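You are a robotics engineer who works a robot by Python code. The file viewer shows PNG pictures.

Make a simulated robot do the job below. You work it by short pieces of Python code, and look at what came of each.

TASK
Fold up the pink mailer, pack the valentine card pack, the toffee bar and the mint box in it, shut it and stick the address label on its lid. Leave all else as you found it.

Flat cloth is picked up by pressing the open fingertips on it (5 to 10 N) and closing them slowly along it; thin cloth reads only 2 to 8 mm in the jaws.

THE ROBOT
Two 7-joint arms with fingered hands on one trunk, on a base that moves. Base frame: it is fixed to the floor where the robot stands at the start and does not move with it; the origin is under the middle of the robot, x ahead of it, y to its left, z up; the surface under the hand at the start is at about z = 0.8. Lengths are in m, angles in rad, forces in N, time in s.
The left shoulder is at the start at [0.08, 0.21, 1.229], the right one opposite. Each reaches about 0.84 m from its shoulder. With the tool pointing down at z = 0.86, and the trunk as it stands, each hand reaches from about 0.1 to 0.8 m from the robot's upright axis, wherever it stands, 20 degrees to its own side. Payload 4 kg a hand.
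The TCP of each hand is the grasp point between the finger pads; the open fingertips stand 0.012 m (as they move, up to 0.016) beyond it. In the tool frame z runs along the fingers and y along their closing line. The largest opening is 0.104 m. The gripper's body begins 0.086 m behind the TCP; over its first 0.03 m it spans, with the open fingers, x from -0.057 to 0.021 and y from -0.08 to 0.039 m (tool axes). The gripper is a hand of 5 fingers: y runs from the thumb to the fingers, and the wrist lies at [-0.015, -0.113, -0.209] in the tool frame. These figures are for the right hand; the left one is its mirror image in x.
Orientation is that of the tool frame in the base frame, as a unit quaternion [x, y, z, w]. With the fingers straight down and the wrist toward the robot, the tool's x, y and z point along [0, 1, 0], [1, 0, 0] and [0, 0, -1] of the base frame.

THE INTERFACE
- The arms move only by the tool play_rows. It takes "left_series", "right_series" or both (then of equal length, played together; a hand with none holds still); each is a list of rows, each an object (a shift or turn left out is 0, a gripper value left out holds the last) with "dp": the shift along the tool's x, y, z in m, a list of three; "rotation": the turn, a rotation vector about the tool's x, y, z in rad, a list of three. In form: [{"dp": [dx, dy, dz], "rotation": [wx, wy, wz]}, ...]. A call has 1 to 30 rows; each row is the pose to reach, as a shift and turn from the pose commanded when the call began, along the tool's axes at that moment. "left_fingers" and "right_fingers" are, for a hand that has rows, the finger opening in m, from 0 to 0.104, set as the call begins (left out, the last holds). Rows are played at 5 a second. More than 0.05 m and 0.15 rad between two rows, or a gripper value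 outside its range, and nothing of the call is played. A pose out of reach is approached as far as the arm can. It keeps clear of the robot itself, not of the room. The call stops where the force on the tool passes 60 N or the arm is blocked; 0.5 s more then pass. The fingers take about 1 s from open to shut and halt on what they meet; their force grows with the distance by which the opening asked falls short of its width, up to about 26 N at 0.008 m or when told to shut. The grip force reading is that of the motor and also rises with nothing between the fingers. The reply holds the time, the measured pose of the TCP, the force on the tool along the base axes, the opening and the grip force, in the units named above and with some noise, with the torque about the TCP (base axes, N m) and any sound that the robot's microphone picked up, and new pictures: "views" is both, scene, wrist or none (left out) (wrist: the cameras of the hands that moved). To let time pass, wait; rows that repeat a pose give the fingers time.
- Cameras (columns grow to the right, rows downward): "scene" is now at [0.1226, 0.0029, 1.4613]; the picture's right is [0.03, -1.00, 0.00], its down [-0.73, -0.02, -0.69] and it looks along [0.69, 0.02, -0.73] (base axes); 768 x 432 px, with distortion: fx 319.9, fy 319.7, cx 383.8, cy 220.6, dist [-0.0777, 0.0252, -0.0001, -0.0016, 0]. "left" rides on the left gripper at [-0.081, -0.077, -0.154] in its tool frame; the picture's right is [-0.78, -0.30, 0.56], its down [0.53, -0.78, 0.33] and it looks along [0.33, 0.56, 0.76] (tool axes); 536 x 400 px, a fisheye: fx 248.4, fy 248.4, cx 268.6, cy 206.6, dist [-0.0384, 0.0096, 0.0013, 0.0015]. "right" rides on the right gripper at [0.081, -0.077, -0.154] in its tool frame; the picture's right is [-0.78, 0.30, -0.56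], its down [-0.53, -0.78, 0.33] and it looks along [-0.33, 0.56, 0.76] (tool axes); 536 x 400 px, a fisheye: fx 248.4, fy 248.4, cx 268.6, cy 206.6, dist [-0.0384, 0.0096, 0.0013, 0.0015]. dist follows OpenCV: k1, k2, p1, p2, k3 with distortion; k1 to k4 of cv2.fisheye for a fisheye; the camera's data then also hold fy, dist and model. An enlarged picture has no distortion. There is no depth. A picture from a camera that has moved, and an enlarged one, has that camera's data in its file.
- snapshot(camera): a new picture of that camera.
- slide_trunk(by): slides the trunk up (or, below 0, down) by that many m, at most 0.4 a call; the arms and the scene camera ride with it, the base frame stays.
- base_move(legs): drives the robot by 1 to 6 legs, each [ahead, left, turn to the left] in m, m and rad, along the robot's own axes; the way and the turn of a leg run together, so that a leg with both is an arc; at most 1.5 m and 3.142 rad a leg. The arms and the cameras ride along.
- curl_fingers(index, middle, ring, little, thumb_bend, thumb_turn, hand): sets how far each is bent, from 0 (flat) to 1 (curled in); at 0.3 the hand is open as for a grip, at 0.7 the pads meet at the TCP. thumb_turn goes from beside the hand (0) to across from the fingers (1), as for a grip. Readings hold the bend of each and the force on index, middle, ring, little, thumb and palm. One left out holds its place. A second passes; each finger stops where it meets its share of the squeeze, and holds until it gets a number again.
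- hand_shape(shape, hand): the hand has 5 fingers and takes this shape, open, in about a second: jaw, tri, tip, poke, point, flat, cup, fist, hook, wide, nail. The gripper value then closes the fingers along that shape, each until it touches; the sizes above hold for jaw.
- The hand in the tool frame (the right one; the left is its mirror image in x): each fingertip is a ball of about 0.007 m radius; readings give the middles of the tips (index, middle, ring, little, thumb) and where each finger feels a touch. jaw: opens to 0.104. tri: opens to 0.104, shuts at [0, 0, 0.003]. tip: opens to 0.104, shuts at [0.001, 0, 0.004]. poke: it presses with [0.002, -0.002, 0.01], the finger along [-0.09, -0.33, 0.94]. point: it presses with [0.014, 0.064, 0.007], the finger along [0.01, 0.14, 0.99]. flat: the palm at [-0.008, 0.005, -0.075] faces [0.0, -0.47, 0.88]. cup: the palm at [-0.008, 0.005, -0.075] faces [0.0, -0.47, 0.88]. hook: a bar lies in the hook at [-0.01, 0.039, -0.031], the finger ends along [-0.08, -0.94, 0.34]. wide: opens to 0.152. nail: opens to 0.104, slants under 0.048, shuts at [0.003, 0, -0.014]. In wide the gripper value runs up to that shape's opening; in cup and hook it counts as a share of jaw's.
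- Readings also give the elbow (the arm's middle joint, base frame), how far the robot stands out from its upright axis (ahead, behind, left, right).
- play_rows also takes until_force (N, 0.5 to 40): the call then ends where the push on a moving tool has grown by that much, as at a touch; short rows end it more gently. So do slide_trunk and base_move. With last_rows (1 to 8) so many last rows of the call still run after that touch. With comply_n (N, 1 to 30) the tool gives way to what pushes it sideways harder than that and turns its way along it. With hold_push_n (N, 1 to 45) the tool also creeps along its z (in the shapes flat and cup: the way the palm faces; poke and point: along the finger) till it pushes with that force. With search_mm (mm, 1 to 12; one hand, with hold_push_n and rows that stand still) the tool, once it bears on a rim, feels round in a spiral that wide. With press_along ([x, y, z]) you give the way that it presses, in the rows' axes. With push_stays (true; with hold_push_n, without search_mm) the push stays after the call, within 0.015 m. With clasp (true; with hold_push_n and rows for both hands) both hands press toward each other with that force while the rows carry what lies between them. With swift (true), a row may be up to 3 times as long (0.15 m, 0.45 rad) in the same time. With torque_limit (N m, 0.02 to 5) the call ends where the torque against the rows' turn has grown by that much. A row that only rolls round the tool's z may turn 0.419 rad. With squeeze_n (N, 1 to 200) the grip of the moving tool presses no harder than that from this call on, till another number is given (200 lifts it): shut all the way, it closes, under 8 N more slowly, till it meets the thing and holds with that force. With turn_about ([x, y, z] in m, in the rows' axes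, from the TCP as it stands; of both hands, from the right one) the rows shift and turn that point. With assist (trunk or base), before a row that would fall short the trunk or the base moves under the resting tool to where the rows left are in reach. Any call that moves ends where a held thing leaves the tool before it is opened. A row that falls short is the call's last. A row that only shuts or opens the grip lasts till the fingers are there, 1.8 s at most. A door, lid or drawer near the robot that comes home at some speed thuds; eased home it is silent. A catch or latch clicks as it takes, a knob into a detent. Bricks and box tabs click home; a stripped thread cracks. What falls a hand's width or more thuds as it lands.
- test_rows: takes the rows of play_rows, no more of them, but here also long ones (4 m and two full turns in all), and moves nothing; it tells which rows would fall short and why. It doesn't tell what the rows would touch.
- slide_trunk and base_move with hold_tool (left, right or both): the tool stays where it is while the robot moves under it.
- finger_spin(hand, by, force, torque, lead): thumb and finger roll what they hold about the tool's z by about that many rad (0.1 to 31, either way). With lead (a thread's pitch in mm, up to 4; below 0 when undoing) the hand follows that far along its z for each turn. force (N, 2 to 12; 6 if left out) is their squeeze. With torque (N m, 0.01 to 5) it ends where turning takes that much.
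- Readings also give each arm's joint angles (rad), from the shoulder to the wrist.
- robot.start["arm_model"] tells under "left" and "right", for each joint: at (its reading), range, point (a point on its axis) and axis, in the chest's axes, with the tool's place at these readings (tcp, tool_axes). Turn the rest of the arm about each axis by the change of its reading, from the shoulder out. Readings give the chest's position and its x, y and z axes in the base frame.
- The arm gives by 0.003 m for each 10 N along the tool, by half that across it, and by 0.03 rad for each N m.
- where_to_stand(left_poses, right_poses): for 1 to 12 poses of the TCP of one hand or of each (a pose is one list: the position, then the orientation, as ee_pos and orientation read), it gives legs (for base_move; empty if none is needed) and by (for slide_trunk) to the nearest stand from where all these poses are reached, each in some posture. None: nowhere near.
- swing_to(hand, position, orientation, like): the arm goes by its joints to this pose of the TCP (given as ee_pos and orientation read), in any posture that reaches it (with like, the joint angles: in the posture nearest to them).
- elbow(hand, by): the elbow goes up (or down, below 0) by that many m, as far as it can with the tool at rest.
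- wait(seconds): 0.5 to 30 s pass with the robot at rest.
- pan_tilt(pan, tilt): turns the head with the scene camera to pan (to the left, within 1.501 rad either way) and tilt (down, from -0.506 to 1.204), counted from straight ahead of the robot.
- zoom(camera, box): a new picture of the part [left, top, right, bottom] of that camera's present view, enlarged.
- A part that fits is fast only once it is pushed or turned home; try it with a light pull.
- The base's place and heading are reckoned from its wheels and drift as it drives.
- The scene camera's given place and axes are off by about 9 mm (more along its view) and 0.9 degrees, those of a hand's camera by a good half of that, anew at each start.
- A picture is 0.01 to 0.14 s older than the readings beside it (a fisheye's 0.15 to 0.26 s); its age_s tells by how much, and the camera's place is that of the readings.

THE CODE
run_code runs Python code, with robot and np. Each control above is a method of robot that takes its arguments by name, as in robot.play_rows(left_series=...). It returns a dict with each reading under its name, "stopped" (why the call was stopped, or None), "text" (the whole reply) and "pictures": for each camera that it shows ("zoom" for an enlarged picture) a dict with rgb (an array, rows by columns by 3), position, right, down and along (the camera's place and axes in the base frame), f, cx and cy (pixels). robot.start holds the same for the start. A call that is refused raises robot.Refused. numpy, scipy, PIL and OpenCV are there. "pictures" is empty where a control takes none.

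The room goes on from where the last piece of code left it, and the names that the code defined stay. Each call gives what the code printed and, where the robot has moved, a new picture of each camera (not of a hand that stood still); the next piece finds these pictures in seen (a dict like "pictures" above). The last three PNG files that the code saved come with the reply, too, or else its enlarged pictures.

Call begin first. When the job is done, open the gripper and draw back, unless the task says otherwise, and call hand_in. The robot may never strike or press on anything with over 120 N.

Request:
begin()

```text
The code runs in /workdir/runs/start0.
t: 0.0
left_ee_pos: [0.4713, 0.2653, 1.0416]
left_orientation: [0.707, 0.707, -0.001, -0.001]
left_wrist_force: [0.2, 0.9, -0.1]
left_moment: [0.01, 0.03, 0.04]
left_width: 0.1036
left_grasp_force: 0.1
left_shape: jaw
left_bend: [0.3, 0.3, 0.3, 0.3, 0.3, 0.97]
left_finger forces: [0.0, 0.0, 0.1, 0.1, 0.0, 0.0]
left_fingertips: [[-0.0065, 0.0583, 0.0034], [0.0109, 0.0583, 0.0031], [0.0278, 0.0597, -0.0006], [0.0431, 0.0565, -0.0192], [-0.0004, -0.0591, 0.0026]]
left_joint angles: [0.367, 0.648, -0.136, 2.023, 0.244, -2.012, -0.052]
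left_elbow: [0.232, 0.273, 0.9774]
right_ee_pos: [0.5267, -0.2198, 1.0436]
right_orientation: [0.707, 0.707, 0.0, -0.001]
right_wrist_force: [-0.5, 0.6, -0.3]
right_moment: [0.03, 0.02, -0.01]
right_width: 0.1033
right_grasp_force: 0.1
right_shape: jaw
right_bend: [0.3, 0.3, 0.3, 0.3, 0.3, 0.97]
right_finger forces: [0.0, 0.1, 0.0, 0.1, 0.0, 0.1]
right_fingertips: [[0.0059, 0.0582, 0.0032], [-0.0107, 0.0585, 0.0038], [-0.028, 0.0595, -0.0007], [-0.0439, 0.057, -0.0188], [-0.0006, -0.0587, 0.0021]]
right_joint angles: [0.161, 0.728, -0.103, 1.841, 0.112, -1.915, 0.014]
right_elbow: [0.2638, -0.2429, 0.993]
trunk travel left (down, up): [-0.604, 0.236]
robot x, y, heading: [0.0002, -0.0007, 0.002]
stands out: [0.602, 0.27, 0.329, 0.289]
chest position: [0.0035, -0.0007, 1.2285]
chest axes: [[1.0, 0.0, -0.0026], [0.0, 1.0, -0.0002], [0.0026, 0.0002, 1.0]]
head pan, tilt: [0.03, 0.813]
at 0 s; pictures: scene, right, left
```

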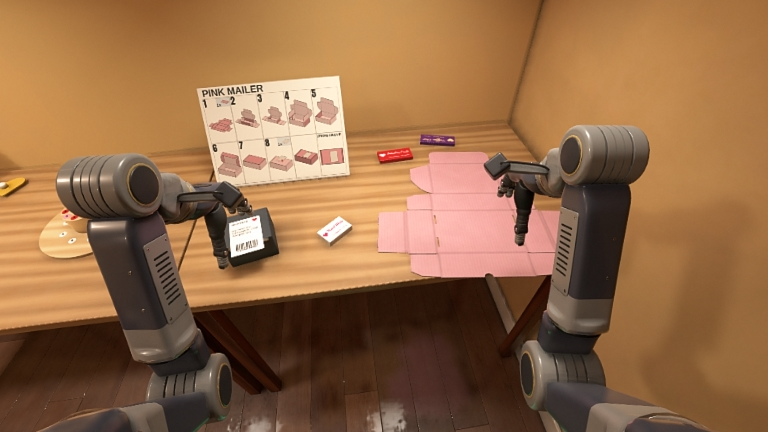

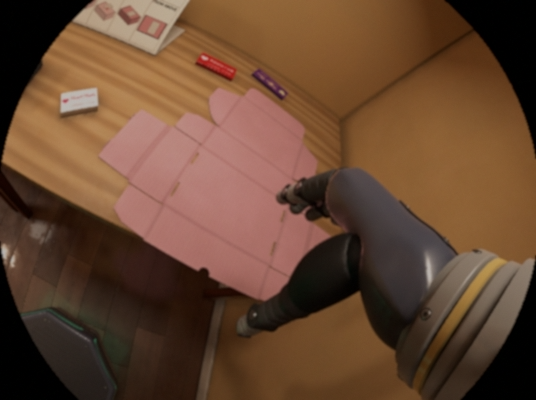

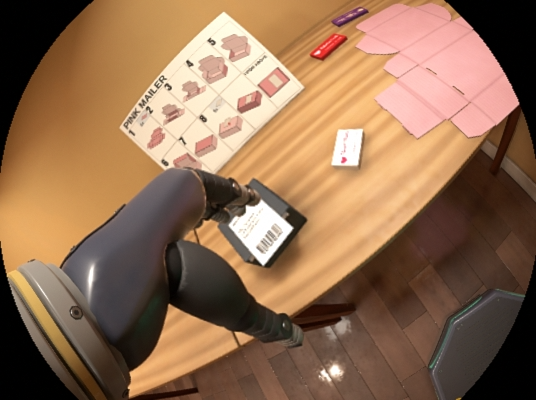

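```python
from PIL import Image
def sv(r,name,key='zoom'):
    Image.fromarray(r['pictures'][key]['rgb']).save(name)
r=robot.zoom(camera='scene',box=[190,68,360,196]); sv(r,'a.png'); print(r['text'])
r=robot.zoom(camera='scene',box=[360,125,570,285]); sv(r,'b.png')
r=robot.zoom(camera='scene',box=[200,180,370,280]); sv(r,'c.png')
print(robot.start.keys()); print(robot.start['arm_model'])
```

```text
3.25 times; it has an f, cx and cy of its own
dict_keys(['stopped', 'text', 't', 'left_ee_pos', 'left_orientation', 'left_wrist_force', 'left_moment', 'left_width', 'left_grasp_force', 'left_shape', 'left_bend', 'left_finger forces', 'left_fingertips', 'left_joint angles', 'left_elbow', 'right_ee_pos', 'right_orientation', 'right_wrist_force', 'right_moment', 'right_width', 'right_grasp_force', 'right_shape', 'right_bend', 'right_finger forces', 'right_fingertips', 'right_joint angles', 'right_elbow', 'trunk travel left (down, up)', 'robot x, y, heading', 'stands out', 'chest position', 'chest axes', 'head pan, tilt', 'pictures', 'arm_model'])
{'left': {'at': [0.36722, 0.64682, -0.13526, 2.02266, 0.24452, -2.01324, -0.05271], 'range': [[-1.8675, 1.8675], [-1.15192, 2.16421], [-2.56563, 2.56563], [0.03491, 2.56563], [-2.86234, 2.86234], [-2.00713, 2.00713], [-3.00197, 3.00197]], 'point': [[0.0766, 0.2098, 0.0703], [0.0768, 0.2098, 0.0003], [0.1276, 0.2293, -0.0713], [0.2305, 0.2716, -0.2506], [0.2576, 0.2709, -0.1564], [0.3513, 0.2806, 0.0246], [0.3937, 0.2806, -0.0312]], 'axis': [[-0.0026, -0.0002, 1.0], [0.359, -0.9333, 0.0008], [-0.5646, -0.2165, 0.7965], [0.2555, -0.9634, -0.0808], [-0.4595, -0.0475, -0.8869], [0.0419, -0.9986, 0.0318], [-0.6051, -0.0001, 0.7962]], 'slides': [False, False, False, False, False, False, False], 'tcp': [0.4656, 0.2656, -0.1842], 'tool_axes':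 [[0.0, 1.0, 0.0001], [1.0, 0.0, 0.0041], [0.0041, 0.0001, -1.0]]}, 'right': {'at': [0.1597, 0.7271, -0.10367, 1.84097, 0.11135, -1.91428, 0.01414], 'range': [[-1.8675, 1.8675], [-1.15192, 2.16421], [-2.56563, 2.56563], [0.03491, 2.56563], [-2.86234, 2.86234], [-2.00713, 2.00713], [-3.00197, 3.00197]], 'point': [[0.0766, -0.2102, 0.0703], [0.0768, -0.2102, 0.0003], [0.136, -0.2197, -0.0668], [0.2593, -0.2416, -0.2366], [0.295, -0.2382, -0.1453], [0.4063, -0.2356, 0.0256], [0.4486, -0.2356, -0.0301]], 'axis': [[0.0026, 0.0002, -1.0], [-0.1591, -0.9873, -0.0006], [0.6582, -0.1056, -0.7454], [-0.082, -0.9943, 0.0685], [0.5456, 0.0127, 0.838], [0.0112, -0.9999, 0.0079], [0.6052, 0.0005, -0.796]], 'slides': [False, False, False, False, False, False, False], 'tcp': [0.5206, -0.2205, -0.1831], 'tool_axes': [[0.0, 1.0, 0.0007], [1.0, 0.0, 0.0043], [0.0043, 0.0007, -1.0]]}}
at 0 s; pictures: a.png, b.png, c.png
```

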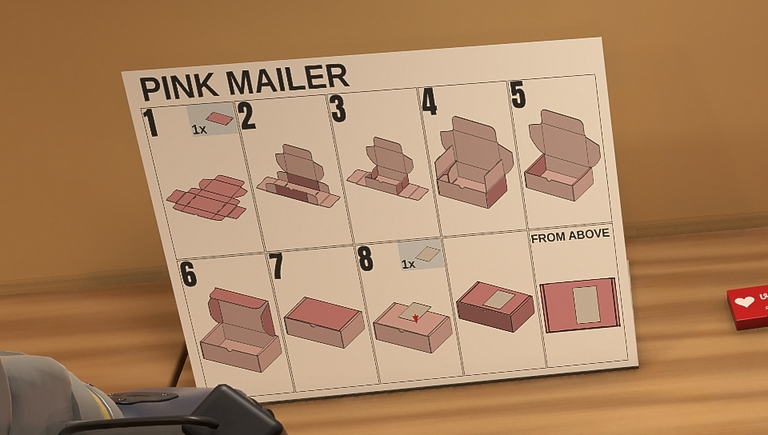

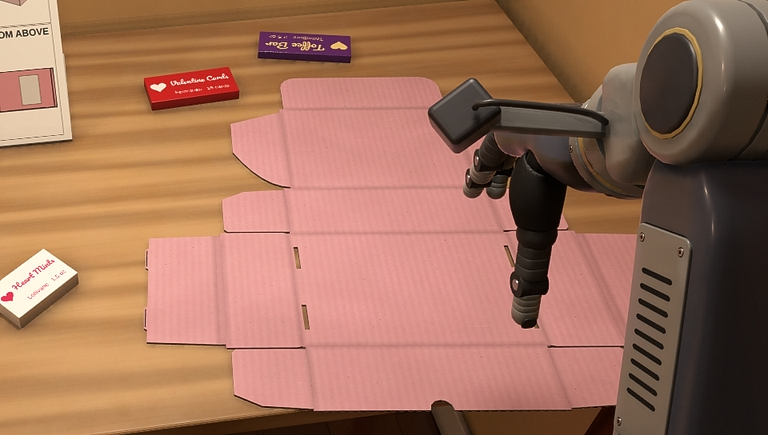

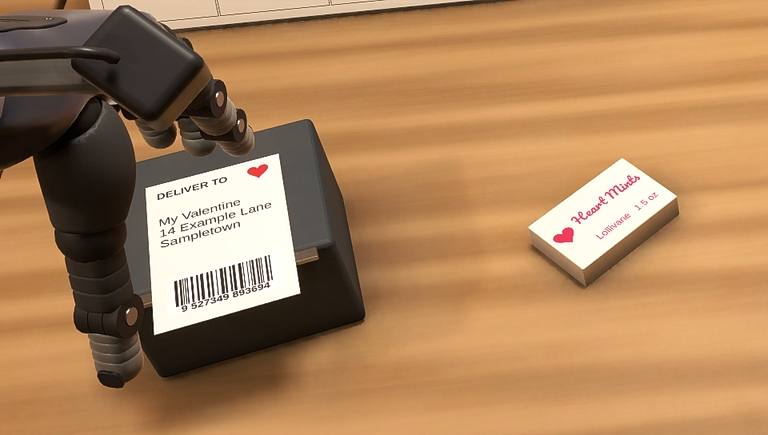

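```python
r=robot.zoom(camera='scene',box=[200,92,292,142]); sv(r,'a.png'); print(r['text'])
r=robot.zoom(camera='scene',box=[262,85,354,137]); sv(r,'b.png')
r=robot.zoom(camera='scene',box=[208,135,300,187]); sv(r,'c.png')
```

```text
7.92 times; it has an f, cx and cy of its own
at 0 s; pictures: a.png, b.png, c.png
```

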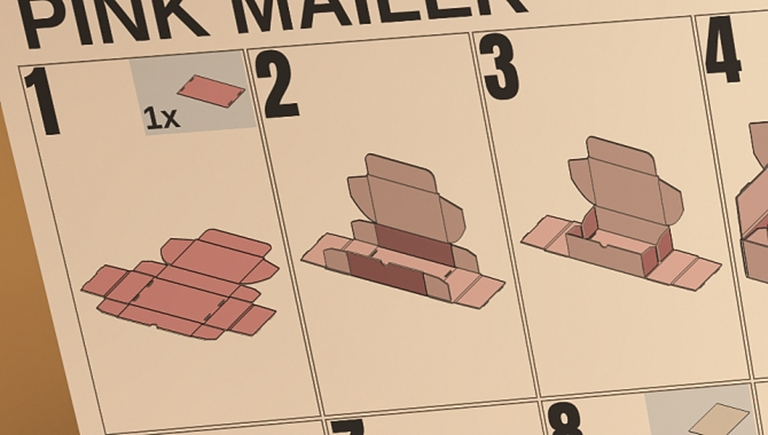

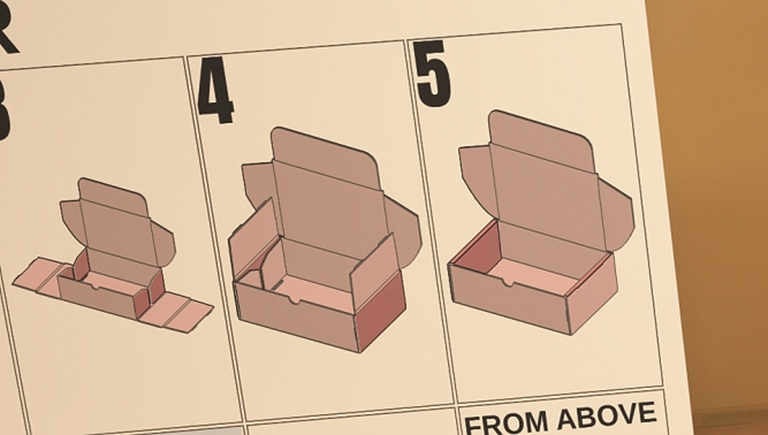

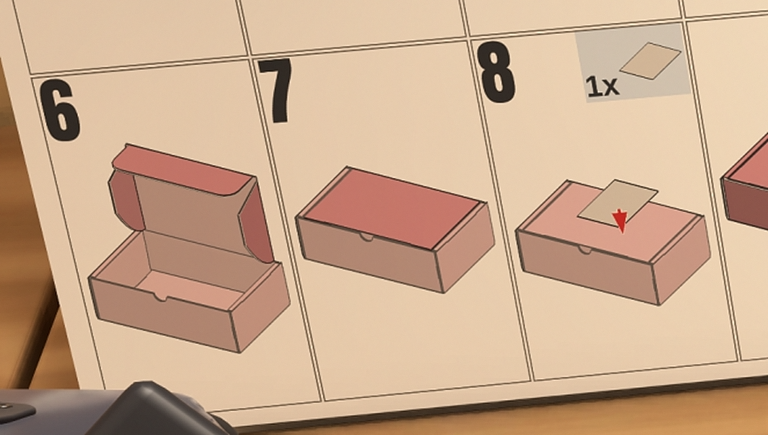

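```python
r=robot.zoom(camera='scene',box=[264,127,356,179]); sv(r,'a.png'); print(r['text'])
r=robot.zoom(camera='left',box=[200,160,330,280]); sv(r,'b.png')
r=robot.zoom(camera='right',box=[90,70,350,310]); sv(r,'c.png')
```

```text
8.16 times; it has an f, cx and cy of its own
at 0 s; pictures: a.png, b.png, c.png
```

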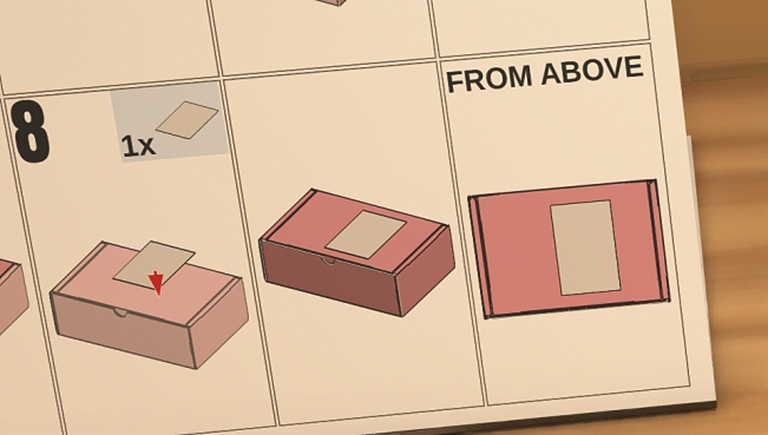

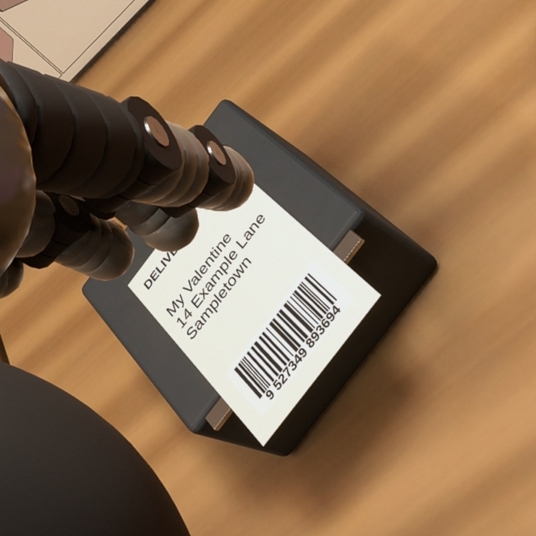

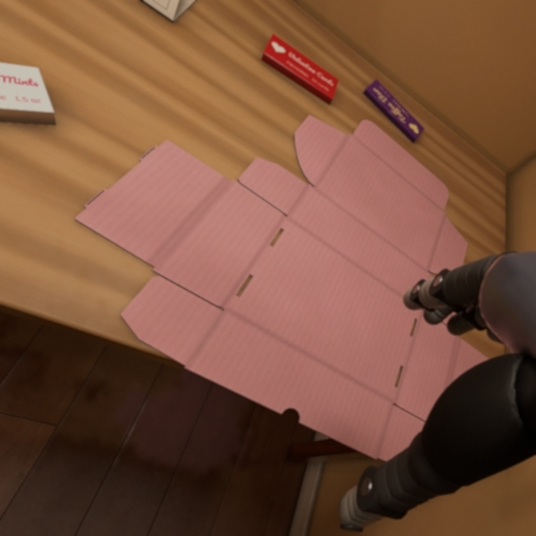

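```python
import cv2, time
from scipy.spatial.transform import Rotation as R, Slerp
np.set_printoptions(precision=4,suppress=True,linewidth=150)
for k,v in robot.start['pictures'].items():
    print(k,{a:b for a,b in v.items() if a!='rgb'})
def ray(P,u,v):
    m=P.get('model'); d=P.get('dist')
    K=np.array([[P['f'],0,P['cx']],[0,P.get('fy',P['f']),P['cy']],[0,0,1.]])
    pt=np.array([[[u,v]]],float)
    if d is None: x=(u-P['cx'])/K[0,0]; y=(v-P['cy'])/K[1,1]
    elif len(d)==4: x,y=cv2.fisheye.undistortPoints(pt,K,np.array(d,float))[0,0]
    else: x,y=cv2.undistortPoints(pt,K,np.array(d,float))[0,0]
    w=x*np.array(P['right'])+y*np.array(P['down'])+np.array(P['along'])
    return np.array(P['position']),w/np.linalg.norm(w)
def onz(P,u,v,z):
    o,w=ray(P,u,v); return o+w*(z-o[2])/w[2]
def proj(P,X):
    X=np.atleast_2d(np.array(X,float))-np.array(P['position'])
    c=np.stack([X@np.array(P['right']),X@np.array(P['down']),X@np.array(P['along'])],1)
    K=np.array([[P['f'],0,P['cx']],[0,P.get('fy',P['f']),P['cy']],[0,0,1.]]); d=P.get('dist')
    if d is None: return (c[:,:2]/c[:,2:])*[K[0,0],K[1,1]]+[P['cx'],P['cy']]
    if len(d)==4: return cv2.fisheye.projectPoints(c[None],np.zeros(3),np.zeros(3),K,np.array(d,float))[0][0]
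    return cv2.projectPoints(c,np.zeros(3),np.zeros(3),K,np.array(d,float))[0][:,0]
def tri(*obs):
    A=np.zeros((3,3));b=np.zeros(3);rs=[]
    for P,u,v in obs:
        o,w=ray(P,u,v);M=np.eye(3)-np.outer(w,w);A+=M;b+=M@o;rs.append((o,M))
    X=np.linalg.solve(A,b);return X,[np.linalg.norm(M@(X-o)) for o,M in rs]
S0=robot.start['pictures']
print(tri((S0['scene'],378,252),(S0['right'],100,155),(S0['left'],413,138)))
print(tri((S0['scene'],379,212),(S0['right'],139,110),(S0['left'],374,98)))
for u,v in [(378,252),(379,212),(408,210),(433,210),(440,254),(441,276),(430,152),(490,152),(395,155),(437,140),(335,230),(245,235),(0,330),(420,279),(500,122),(211,320)]:
    print((u,v),onz(S0['scene'],u,v,0.8))
```

```text
scene {'position': array([0.1226, 0.0029, 1.4613]), 'right': array([ 0.0302, -0.9995,  0.0001]), 'down': array([-0.7276, -0.022 , -0.6856]), 'along': array([ 0.6853,  0.0206, -0.7279]), 'f': 319.9, 'cx': 383.8, 'cy': 220.6, 'fy': 319.7, 'dist': array([-0.0777,  0.0252, -0.0001, -0.0016,  0.    ]), 'model': 'radial', 'age_s': 0.124}
right {'position': array([ 0.4502, -0.1398,  1.1985]), 'right': array([ 0.2977, -0.7757,  0.5565]), 'down': array([-0.7754, -0.5365, -0.333 ]), 'along': array([ 0.5569, -0.3324, -0.7612]), 'f': 248.4, 'cx': 268.6, 'cy': 206.6, 'fy': 248.4, 'dist': array([-0.0384,  0.0096,  0.0013,  0.0015]), 'model': 'fisheye', 'age_s': 0.231}
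left {'position': array([0.3949, 0.1853, 1.1961]), 'right': array([-0.2962, -0.7759, -0.5569]), 'down': array([-0.777 ,  0.5349, -0.3319]), 'along': array([ 0.5554,  0.3344, -0.7614]), 'f': 248.4, 'cx': 268.6, 'cy': 206.6, 'fy': 248.4, 'dist': array([-0.0384,  0.0096,  0.0013,  0.0015]), 'model': 'fisheye', 'age_s': 0.178}
(array([0.6402, 0.0323, 0.7796]), [np.float64(0.006574631016906221), np.float64(0.0053042913929196795), np.float64(0.002127583778037979)])
(array([0.7704, 0.0348, 0.7944]), [np.float64(0.010352883430692076), np.float64(0.008512385102186014), np.float64(0.002342791270878489)])
(378, 252) [0.6325 0.0333 0.8   ]
(379, 212) [0.7792 0.0366 0.8   ]
(408, 210) [ 0.7901 -0.0481  0.8   ]
(433, 210) [ 0.7924 -0.1217  0.8   ]
(440, 254) [ 0.6305 -0.1278  0.8   ]
(441, 276) [ 0.5627 -0.1243  0.8   ]
(430, 152) [ 1.088  -0.1338  0.8   ]
(490, 152) [ 1.0978 -0.3524  0.8   ]
(395, 155) [ 1.065  -0.0084  0.8   ]
(437, 140) [ 1.1678 -0.166   0.8   ]
(335, 230) [0.7054 0.1555 0.8   ]
(245, 235) [0.679  0.4023 0.8   ]
(0, 330) [0.3823 0.8689 0.8   ]
(420, 279) [ 0.5528 -0.0723  0.8   ]
(500, 122) [ 1.316  -0.4391  0.8   ]
(211, 320) [0.4274 0.399  0.8   ]
at 0 s; pictures: none, as the robot has not moved
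```

```python
r=robot.pan_tilt(pan=-0.9,tilt=0.9); sv(r,'a.png','scene'); Pa=r['pictures']['scene']
r=robot.pan_tilt(pan=0.7,tilt=0.8); sv(r,'b.png','scene'); Pb=r['pictures']['scene']
r=robot.pan_tilt(pan=-0.2,tilt=1.1); Pc=r['pictures']['scene']
```

```text
at 5 s; pictures: scene, a.png, b.png
```

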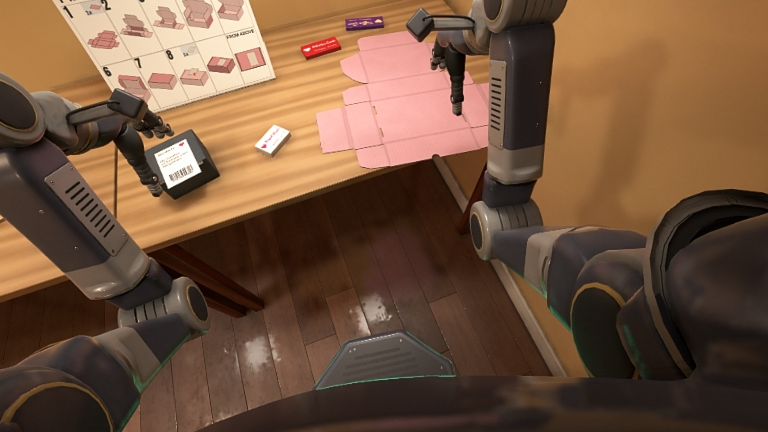

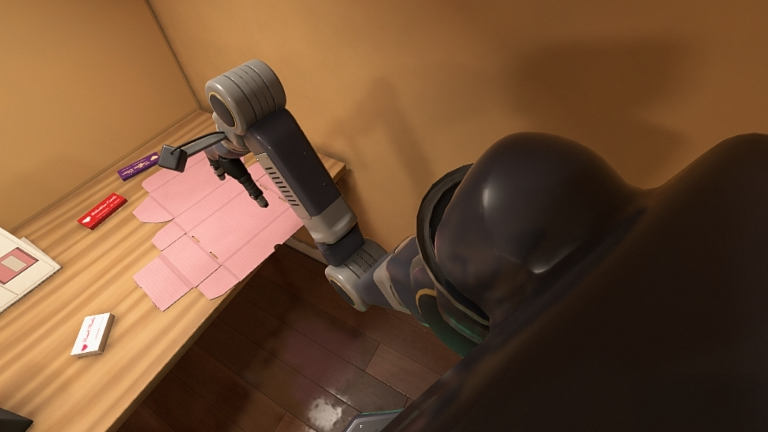

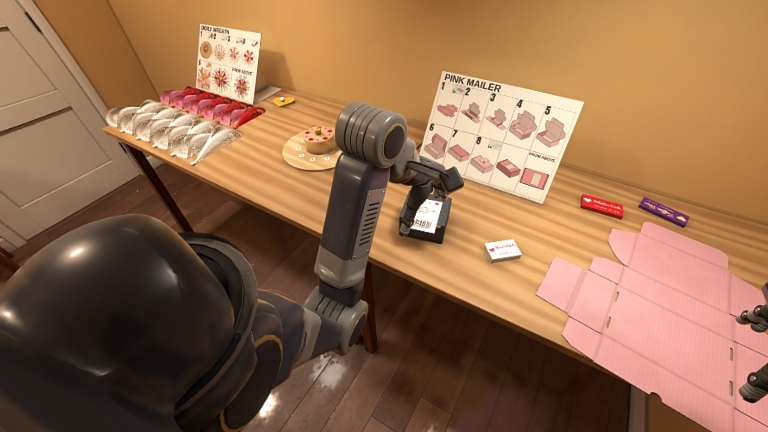

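```python
for u,v in [(435,157),(490,262),(553,375)]: print('skirting',onz(Pc,u,v,0))
for u,v in [(445,155),(505,260),(570,372)]: print('skirting top',onz(Pc,u,v,0.08))
for u,v in [(245,317),(263,308),(460,235)]: print('leg',onz(Pc,u,v,0))
for u,v in [(0,302),(150,252),(370,172)]: print('edge',onz(Pc,u,v,0.77))
for u,v in [(345,163),(203,110),(110,420),(225,290)]: print('table',onz(Pa,u,v,0.79))
print(onz(Pc,345,342,0.2),onz(Pc,405,333,0.2))
```

```text
skirting [ 1.1492 -0.5203  0.    ]
skirting [ 0.4951 -0.6118  0.    ]
skirting [-0.0356 -0.7089  0.    ]
skirting top [ 1.0937 -0.5486  0.08  ]
skirting top [ 0.468  -0.6496  0.08  ]
skirting top [-0.0334 -0.7425  0.08  ]
leg [0.4635 0.541  0.    ]
leg [0.4888 0.4594 0.    ]
leg [ 0.6597 -0.5122  0.    ]
edge [0.4015 0.7769 0.77  ]
edge [0.4584 0.4629 0.77  ]
edge [ 0.5743 -0.0736  0.77  ]
table [ 0.6452 -0.579   0.79  ]
table [ 1.2746 -0.4678  0.79  ]
table [0.5121 0.2021 0.79  ]
table [ 0.5685 -0.0905  0.79  ]
[0.2516 0.1005 0.2   ] [ 0.2393 -0.1228  0.2   ]
at 5 s; pictures: none, as the robot has not moved
```

```python
lib=r'''
R0=np.array([[0,1,0],[1,0,0],[0,0,-1.]])
def Rz(a): return R.from_euler('z',a,degrees=True).as_matrix()
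def Rx(a): return R.from_euler('x',a,degrees=True).as_matrix()
def Ry(a): return R.from_euler('y',a,degrees=True).as_matrix()
def A(*a): return np.array(a,float)
def upd(r):
    global last
    if 'left_ee_pos' in r or 'right_ee_pos' in r:
        last={**last,**{k:v for k,v in r.items() if k!='pictures'}}
    return r
def meas(h): return np.array(last[h+'_ee_pos'],float),R.from_quat(last[h+'_orientation']).as_matrix()
def sync(*hs):
    for h in (hs or ('left','right')): cmd[h]=meas(h)
def st(*hs):
    for h in (hs or ('left','right')):
        p,M=meas(h)
        print(h[0].upper(),'p',p,'err',(p-cmd[h][0]).round(4),'ang',round(float(np.degrees(R.from_matrix(M.T@cmd[h][1]).magnitude())),1),'F',last[h+'_wrist_force'],'w',last[h+'_width'],'ff',last[h+'_finger forces'])
def interp(p0,M0,wps,step,astep):
    out=[]
    for p,M in wps:
        rv=R.from_matrix(M0.T@M).as_rotvec()
        n=max(1,int(np.ceil(max(np.linalg.norm(p-p0)/step,np.linalg.norm(rv)/astep)-1e-6)))
        for i in range(1,n+1): out.append((p0+(p-p0)*i/n,M0@R.from_rotvec(rv*i/n).as_matrix()))
        p0,M0=p,M
    return out
def rows(h,ps):
    p0,M0=cmd[h]
    return [dict(dp=(M0.T@(p-p0)).tolist(),rotation=R.from_matrix(M0.T@M).as_rotvec().tolist()) for p,M in ps]
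def play(L=None,Rr=None,lf=None,rf=None,quiet=False,**kw):
    # L,Rr: lists of absolute poses (rows)
    d={k:list(v) for k,v in (('left',L),('right',Rr)) if v is not None}
    n=max(len(v) for v in d.values())
    for k in d: d[k]+= [d[k][-1]]*(n-len(d[k]))
    for i in range(0,n,30):
        a={k+'_series':rows(k,v[i:i+30]) for k,v in d.items()}
        if i==0:
            if lf is not None: a['left_fingers']=lf
            if rf is not None: a['right_fingers']=rf
        r=upd(robot.play_rows(**a,**kw))
        global lastr; lastr=r
        extra=[l for l in r['text'].split('\n') if not any(l.startswith(s) for s in SKIP)]
        if extra and not quiet: print('>>',' | '.join(extra))
        if r['stopped'] or kw.get('hold_push_n') or kw.get('comply_n'):
            if r['stopped']: print('STOPPED',r['stopped'])
            sync(*d.keys())
            if r['stopped']: break
        else:
            for k,v in d.items():
                cmd[k]=v[i:i+30][-1]
                if np.linalg.norm(meas(k)[0]-cmd[k][0])>0.012: print('!! off',k,meas(k)[0]-cmd[k][0]); sync(k)
    return r
SKIP=('t:','left_ee','right_ee','left_ori','right_ori','left_wrist','right_wrist','left_mom','right_mom','left_wid','right_wid','left_gra','right_gra','left_sha','right_sha','left_bend','right_bend','left_finger f','right_finger f','left_fingertips','right_fingertips','left_joint','right_joint','left_elbow','right_elbow','trunk travel','robot x','stands out','chest ','head pan')
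def path(h,wps,step=0.03,astep=0.12):
    p0,M0=cmd[h]; w=[]; M=M0
    for x in wps:
        if isinstance(x,tuple): p,M=x
        else: p=x
        w.append((np.array(p,float),M))
    return interp(p0,M0,w,step,astep)
def go(h,*wps,step=0.03,astep=0.12,f=None,**kw):
    ps=path(h,wps,step,astep)
    r=play(L=ps,lf=f,**kw) if h=='left' else play(Rr=ps,rf=f,**kw)
    st(h); return r
def go2(lw,rw,step=0.03,astep=0.12,**kw):
    r=play(L=path('left',lw,step,astep),Rr=path('right',rw,step,astep),**kw); st(); return r
def rel(h,d): return cmd[h][0]+np.array(d,float)
def test(h,*wps):
    w=[];M=cmd[h][1]
    for x in wps:
        if isinstance(x,tuple): p,M=x
        else: p=x
        w.append((np.array(p,float),M))
    r=robot.test_rows(**{h+'_series':rows(h,w)}); print(r['text']); return r
def tips(h):
    p,M=meas(h); return p+np.array(last[h+'_fingertips'])@M.T
def zoom(cam,box,name):
    r=robot.zoom(camera=cam,box=[int(round(b)) for b in box]); P=r['pictures']['zoom']; Image.fromarray(P['rgb']).save(name); return P
def snap(cam): return robot.snapshot(camera=cam)['pictures'][cam]
def zat(cam,X,half,name):
    P=snap(cam); u,v=proj(P,X)[0]; H,W=P['rgb'].shape[:2]
    hv=half*H/W if cam=='scene' else half
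    u=np.clip(u,half,W-half); v=np.clip(v,hv,H-hv)
    return zoom(cam,[u-half,v-hv,u+half,v+hv],name)
'''
exec(lib)
last={k:v for k,v in robot.start.items() if k!='pictures'}; cmd={}
upd(robot.wait(seconds=0.5)); sync()
r=go2([(A(0.36,0.36,1.05),R0)],[(A(0.34,-0.36,1.05),R0)])
print(r['text'])
r=robot.pan_tilt(pan=-0.3,tilt=0.8)
```

```text
>> left joints allow a turn about the tool's z of: [2.793, -1.571] | right joints allow a turn about the tool's z of: [1.571, -2.793]
L p [0.357  0.361  1.0503] err [-0.003   0.001   0.0003] ang 0.1 F [-1.0, 0.6, 0.8] w 0.1036 ff [0.0, 0.1, 0.1, 0.0, 0.0, 0.0]
R p [ 0.3375 -0.361   1.0501] err [-0.0025 -0.001   0.0001] ang 0.2 F [-0.3, 0.8, 0.2] w 0.1034 ff [0.1, 0.0, 0.1, 0.0, 0.0, 0.0]
t: 8.5
left_ee_pos: [0.357, 0.361, 1.0503]
left_orientation: [0.707, 0.707, 0.001, 0.0]
left_wrist_force: [-1.0, 0.6, 0.8]
left_moment: [0.03, 0.01, 0.01]
left_width: 0.1036
left_grasp_force: 0.1
left_shape: jaw
left_bend: [0.3, 0.3, 0.3, 0.3, 0.3, 0.97]
left_finger forces: [0.0, 0.1, 0.1, 0.0, 0.0, 0.0]
left_fingertips: [[-0.0065, 0.0583, 0.0034], [0.0109, 0.0583, 0.0031], [0.0278, 0.0597, -0.0006], [0.0431, 0.0565, -0.0192], [-0.0004, -0.0591, 0.0026]]
left_joint angles: [1.323, 0.7, -0.588, 2.211, 0.901, -2.012, -0.014]
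left_elbow: [0.1124, 0.3885, 0.9883]
right_ee_pos: [0.3375, -0.361, 1.0501]
right_orientation: [0.706, 0.708, 0.0, 0.0]
right_wrist_force: [-0.3, 0.8, 0.2]
right_moment: [-0.02, 0.04, 0.0]
right_width: 0.1034
right_grasp_force: 0.1
right_shape: jaw
right_bend: [0.3, 0.3, 0.3, 0.3, 0.3, 0.97]
right_finger forces: [0.1, 0.0, 0.1, 0.0, 0.0, 0.0]
right_fingertips: [[0.0059, 0.0582, 0.0032], [-0.0107, 0.0585, 0.0038], [-0.028, 0.0595, -0.0007], [-0.0439, 0.057, -0.0188], [-0.0006, -0.0587, 0.0021]]
right_joint angles: [1.457, 0.707, -0.656, 2.255, 0.988, -1.997, -0.005]
right_elbow: [0.09, -0.3927, 0.9891]
left joints allow a turn about the tool's z of: [2.793, -1.571]
right joints allow a turn about the tool's z of: [1.571, -2.793]
trunk travel left (down, up): [-0.604, 0.236]
robot x, y, heading: [0.0002, -0.0007, 0.002]
stands out: [0.433, 0.27, 0.462, 0.467]
chest position: [0.0024, 0.0003, 1.2291]
chest axes: [[1.0, 0.0, -0.0013], [0.0, 1.0, 0.0], [0.0013, 0.0, 1.0]]
head pan, tilt: [-0.199, 1.101]
at 10 s; pictures: scene, right, left
```

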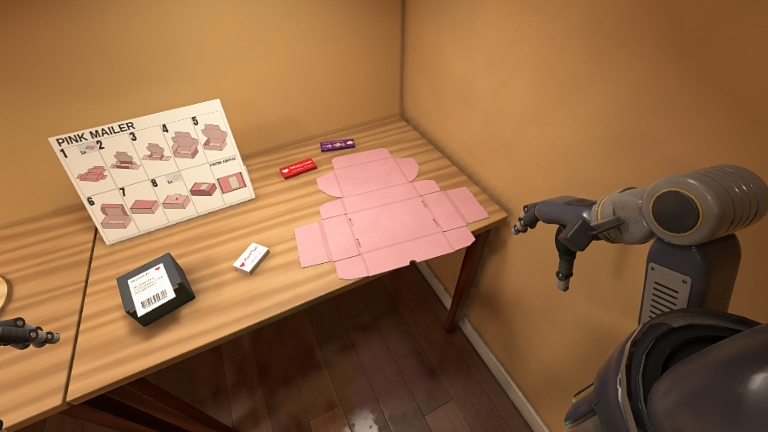

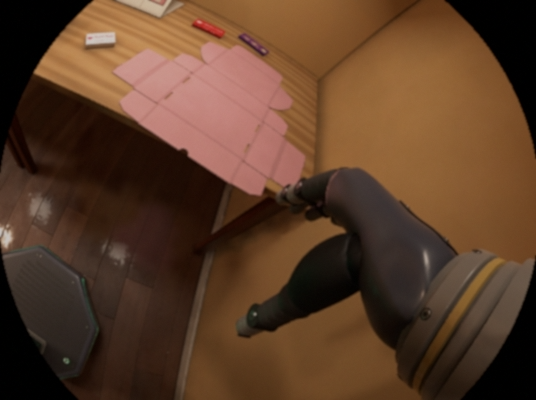

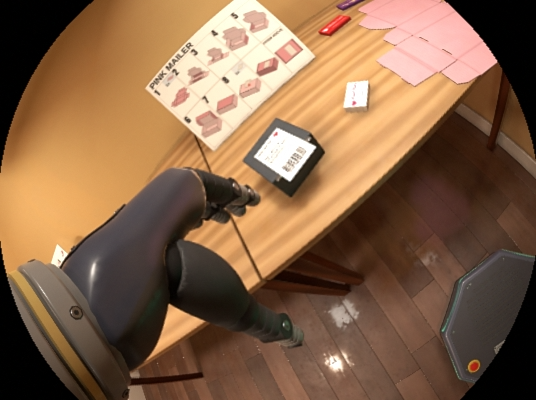

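```python
SKIP=SKIP+('left joints allow','right joints allow')
Z0=zoom('scene',[280,135,510,290],'z0.png')
r=upd(robot.base_move(legs=[[0.2,-0.06,0]])); sync(); print(r['text'])
r=robot.pan_tilt(pan=-0.25,tilt=0.9)
Z1=zat('scene',A(0.80,-0.24,0.79),150,'z1.png')
```

```text
t: 11.9
left_ee_pos: [0.5623, 0.2993, 1.0504]
left_orientation: [0.708, 0.706, -0.001, -0.002]
left_wrist_force: [0.5, 0.1, 0.0]
left_moment: [-0.01, 0.01, 0.0]
left_width: 0.1036
left_grasp_force: 0.1
left_shape: jaw
left_bend: [0.3, 0.3, 0.3, 0.3, 0.3, 0.97]
left_finger forces: [0.0, 0.1, 0.0, 0.0, 0.0, 0.0]
left_fingertips: [[-0.0065, 0.0583, 0.0034], [0.0109, 0.0583, 0.0031], [0.0278, 0.0597, -0.0006], [0.0431, 0.0565, -0.0192], [-0.0004, -0.0591, 0.0026]]
left_joint angles: [1.321, 0.7, -0.59, 2.21, 0.901, -2.012, -0.014]
left_elbow: [0.3156, 0.3277, 0.9902]
right_ee_pos: [0.5407, -0.4228, 1.0493]
right_orientation: [0.708, 0.706, 0.0, -0.001]
right_wrist_force: [-0.5, 1.0, -0.4]
right_moment: [-0.01, -0.03, 0.02]
right_width: 0.1034
right_grasp_force: 0.1
right_shape: jaw
right_bend: [0.3, 0.3, 0.3, 0.3, 0.3, 0.97]
right_finger forces: [0.0, 0.0, 0.0, 0.1, 0.1, 0.1]
right_fingertips: [[0.0059, 0.0582, 0.0032], [-0.0107, 0.0585, 0.0038], [-0.028, 0.0595, -0.0007], [-0.0439, 0.057, -0.0188], [-0.0006, -0.0587, 0.0021]]
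right_joint angles: [1.456, 0.707, -0.656, 2.255, 0.986, -1.998, -0.002]
right_elbow: [0.2921, -0.4508, 0.9935]
trunk travel left (down, up): [-0.604, 0.236]
robot x, y, heading: [0.2034, -0.0585, -0.005]
stands out: [0.434, 0.27, 0.461, 0.467]
chest position: [0.2055, -0.0602, 1.2292]
chest axes: [[1.0, -0.002, -0.0024], [0.002, 1.0, 0.0004], [0.0024, -0.0004, 1.0]]
head pan, tilt: [-0.3, 0.801]
at 13 s; pictures: scene, right, left, z0.png, z1.png
```

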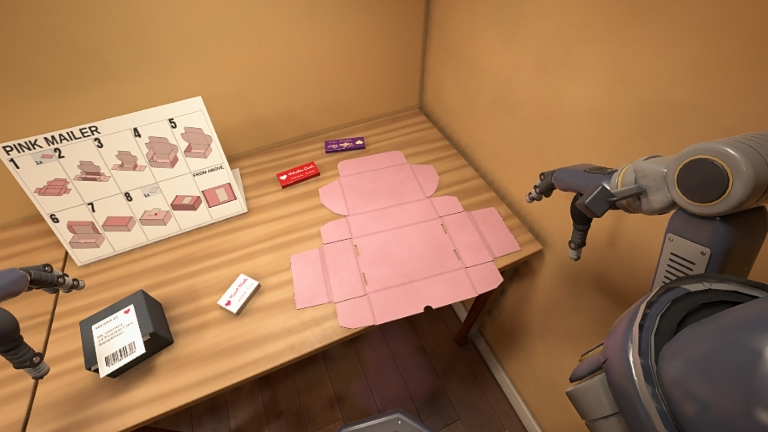

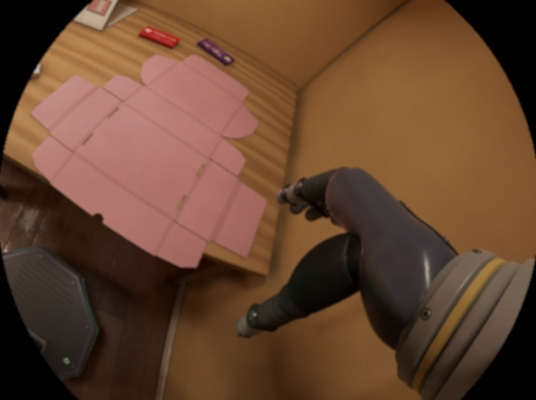

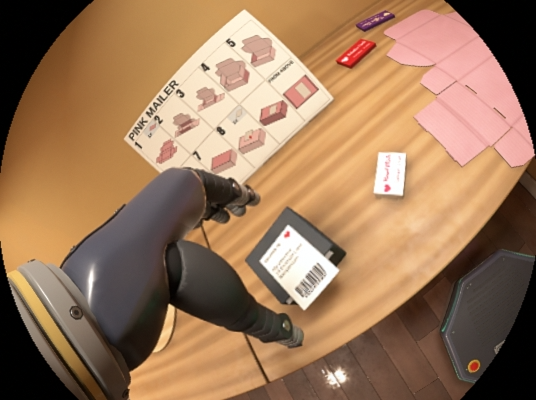

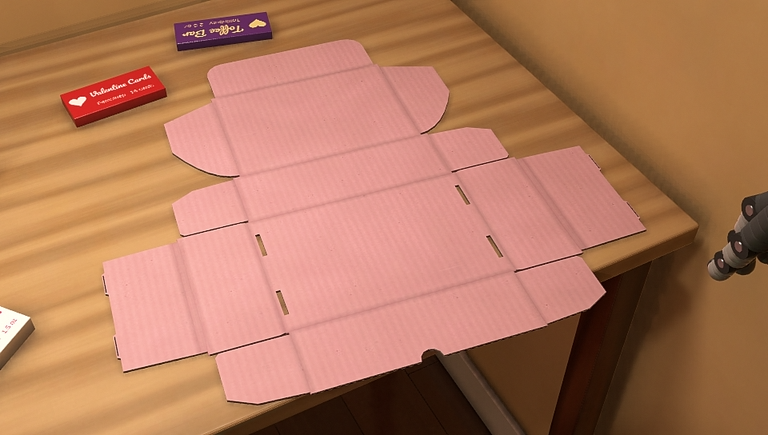

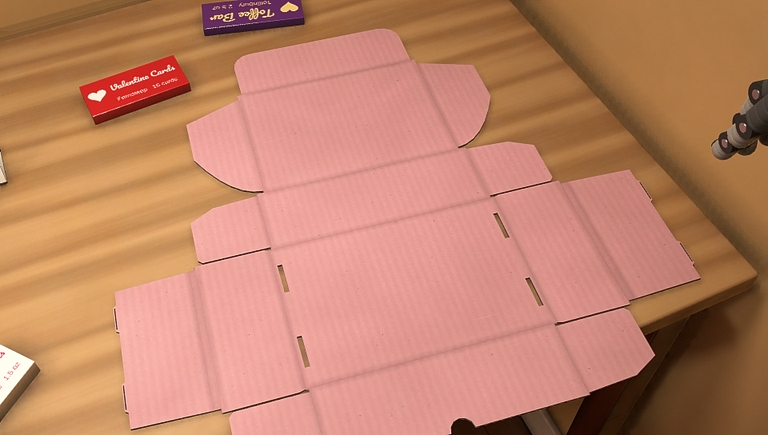

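```python
shapes={}
for s in ['poke','point','flat','hook','nail','tip','tri','wide','jaw']:
    r=upd(robot.hand_shape(shape=s,hand='left'))
    shapes[s]=(r['left_fingertips'],r['left_bend'])
    print(s,r['left_width'],r['left_bend'],r['left_fingertips'])
def topview(P,z,x0,x1,y0,y1,res=0.0007,name=None,grid=0.05):
    xs=np.arange(x1,x0,-res); ys=np.arange(y1,y0,-res)
    X,Y=np.meshgrid(xs,ys,indexing='ij'); pts=np.stack([X.ravel(),Y.ravel(),np.full(X.size,z)],1)
    uv=proj(P,pts).reshape(X.shape+(2,)).astype(np.float32)
    im=cv2.remap(P['rgb'],uv[...,0],uv[...,1],cv2.INTER_CUBIC)
    if grid:
        for x in np.arange(np.ceil(x0/grid)*grid,x1,grid):
            i=int(round((x1-x)/res)); cv2.line(im,(0,i),(12,i),(0,0,255),1); cv2.putText(im,'%.2f'%x,(14,i+4),0,0.4,(0,0,255),1)
            for y in np.arange(np.ceil(y0/grid)*grid,y1,grid):
                j=int(round((y1-y)/res)); cv2.drawMarker(im,(j,i),(0,0,255),0,5,1)
        for y in np.arange(np.ceil(y0/grid)*grid,y1,grid):
            j=int(round((y1-y)/res)); cv2.putText(im,'%.2f'%y,(j-16,12),0,0.4,(0,0,255),1)
    if name: Image.fromarray(im).save(name)
    return im
```

```text
poke 0.0 [0.68, 0.9, 0.93, 0.93, 1.0, 0.94] [[-0.0017, 0.0044, 0.0039], [0.0095, -0.0024, -0.0424], [0.0247, -0.0076, -0.0519], [0.0369, -0.0085, -0.0554], [-0.0116, 0.0015, -0.038]]
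point 0.0 [0.26, 0.98, 0.99, 0.96, 1.0, 0.59] [[-0.0142, 0.0663, -0.0012], [0.0098, -0.007, -0.0546], [0.0254, -0.0088, -0.0613], [0.0368, -0.0092, -0.0609], [-0.0193, 0.032, -0.0271]]
flat 0.0 [0.0, 0.04, 0.05, 0.16, 0.32, 0.03] [[-0.0116, 0.0961, -0.0245], [0.0109, 0.1013, -0.0148], [0.0315, 0.0919, -0.0175], [0.0564, 0.0659, -0.0268], [-0.0423, 0.0567, -0.0477]]
hook 0.0399 [0.58, 0.51, 0.55, 0.63, 0.77, 0.15] [[-0.0074, 0.034, -0.0162], [0.0111, 0.039, -0.0087], [0.0289, 0.0324, -0.0132], [0.0482, 0.0244, -0.0291], [-0.049, 0.0504, -0.0442]]
nail 0.0978 [0.31, 0.91, 0.92, 0.94, 0.33, 0.93] [[-0.0007, 0.0563, 0.0025], [0.0088, -0.0029, -0.045], [0.026, -0.0062, -0.0518], [0.037, -0.0079, -0.0574], [-0.0074, -0.0544, 0.0035]]
tip 0.0984 [0.3, 0.93, 0.95, 0.96, 0.34, 0.97] [[-0.0001, 0.0577, 0.0017], [0.0096, -0.004, -0.0464], [0.0253, -0.0077, -0.0543], [0.0361, -0.0089, -0.062], [-0.0002, -0.0583, 0.002]]
tri 0.0948 [0.3, 0.34, 0.95, 0.96, 0.34, 0.97] [[-0.0084, 0.0593, 0.0035], [0.0085, 0.0542, 0.0044], [0.0253, -0.0077, -0.0543], [0.0361, -0.0089, -0.062], [-0.0002, -0.0583, 0.002]]
wide 0.1508 [0.14, 0.17, 0.18, 0.11, 0.0, 1.0] [[-0.0063, 0.0823, -0.0138], [0.0109, 0.0814, -0.0119], [0.0286, 0.0773, -0.0137], [0.0475, 0.0711, -0.0302], [-0.0025, -0.0824, -0.0152]]
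jaw 0.1037 [0.29, 0.29, 0.29, 0.29, 0.27, 0.99] [[-0.0057, 0.0613, 0.0016], [0.0113, 0.0616, 0.0021], [0.0283, 0.0618, -0.0014], [0.0427, 0.0575, -0.0191], [-0.0007, -0.0607, 0.001]]
at 23 s; pictures: scene
```

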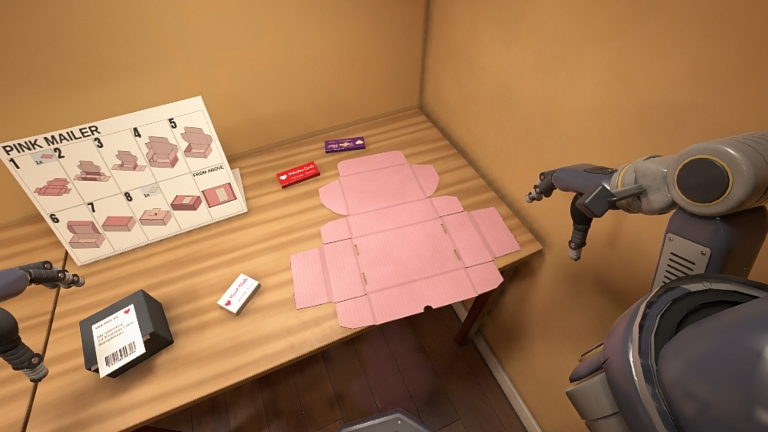

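```python
Zb=zat('scene',A(0.78,-0.24,0.79),160,'z1.png')
upd(robot.hand_shape(shape='poke',hand='left')); upd(robot.hand_shape(shape='poke',hand='right'))
go2([A(0.60,0.08,1.0),A(0.60,0.08,0.83)],[A(0.70,-0.24,1.0),A(0.70,-0.24,0.83)])
go('left',rel('left',[0,0,-0.06]),step=0.003,until_force=3)
go('right',rel('right',[0,0,-0.06]),step=0.003,until_force=3)
upd(robot.wait(seconds=0.6)); st()
print(tips('left')[0],tips('right')[0])
Z2=zat('scene',A(0.65,-0.08,0.79),130,'z2.png')
print(proj(Z2,[tips('left')[0],tips('right')[0]]))
```

```text
L p [0.5984 0.0795 0.8316] err [-0.0016 -0.0005  0.0016] ang 0.4 F [0.0, 0.0, 0.2] w 0.0001 ff [0.0, 0.1, 0.0, 0.0, 0.0, 0.0]
R p [ 0.6988 -0.2401  0.8317] err [-0.0012 -0.0001  0.0017] ang 0.2 F [0.8, 0.1, -0.2] w 0.0 ff [0.0, 0.1, 0.0, 0.1, 0.0, 0.0]
>> stopped in row 9 (left hand): the force on the tool changed by as much as was asked; the commanded pose now lies on the row's line, as far along as the tool got
STOPPED stopped in row 9 (left hand): the force on the tool changed by as much as was asked; the commanded pose now lies on the row's line, as far along as the tool got
L p [0.6025 0.0795 0.8122] err [0. 0. 0.] ang 0.0 F [-0.5, 0.1, -0.4] w 0.0001 ff [0.0, 0.0, 0.1, 0.0, 0.0, 0.0]
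>> left_touch: [[-0.0049, 0.0031, 0.0112], -, -, -, -] | right_touch: [[0.0055, 0.0045, 0.0108], -, -, -, -] | stopped in row 9 (right hand): the force on the tool changed by as much as was asked; the commanded pose now lies on the row's line, as far along as the tool got
STOPPED stopped in row 9 (right hand): the force on the tool changed by as much as was asked; the commanded pose now lies on the row's line, as far along as the tool got
R p [ 0.7006 -0.2394  0.8148] err [0. 0. 0.] ang 0.0 F [-0.4, -0.3, 1.0] w 0.0 ff [0.6, 0.0, 0.1, 0.0, 0.1, 0.0]
L p [0.6015 0.0806 0.8118] err [-0.001   0.0011 -0.0004] ang 0.0 F [-0.1, 0.0, 1.0] w 0.0001 ff [0.6, 0.0, 0.1, 0.0, 0.0, 0.0]
R p [ 0.6996 -0.2397  0.8143] err [-0.001  -0.0003 -0.0005] ang 0.0 F [-0.3, -1.0, 0.6] w 0.0 ff [0.5, 0.0, 0.1, 0.1, 0.1, 0.0]
[0.6029 0.0786 0.8085] [ 0.6999 -0.2374  0.8113]
[[178.5075 310.8004]
 [563.3613 102.9328]]
at 35 s; pictures: scene, right, left, z1.png, z2.png
```

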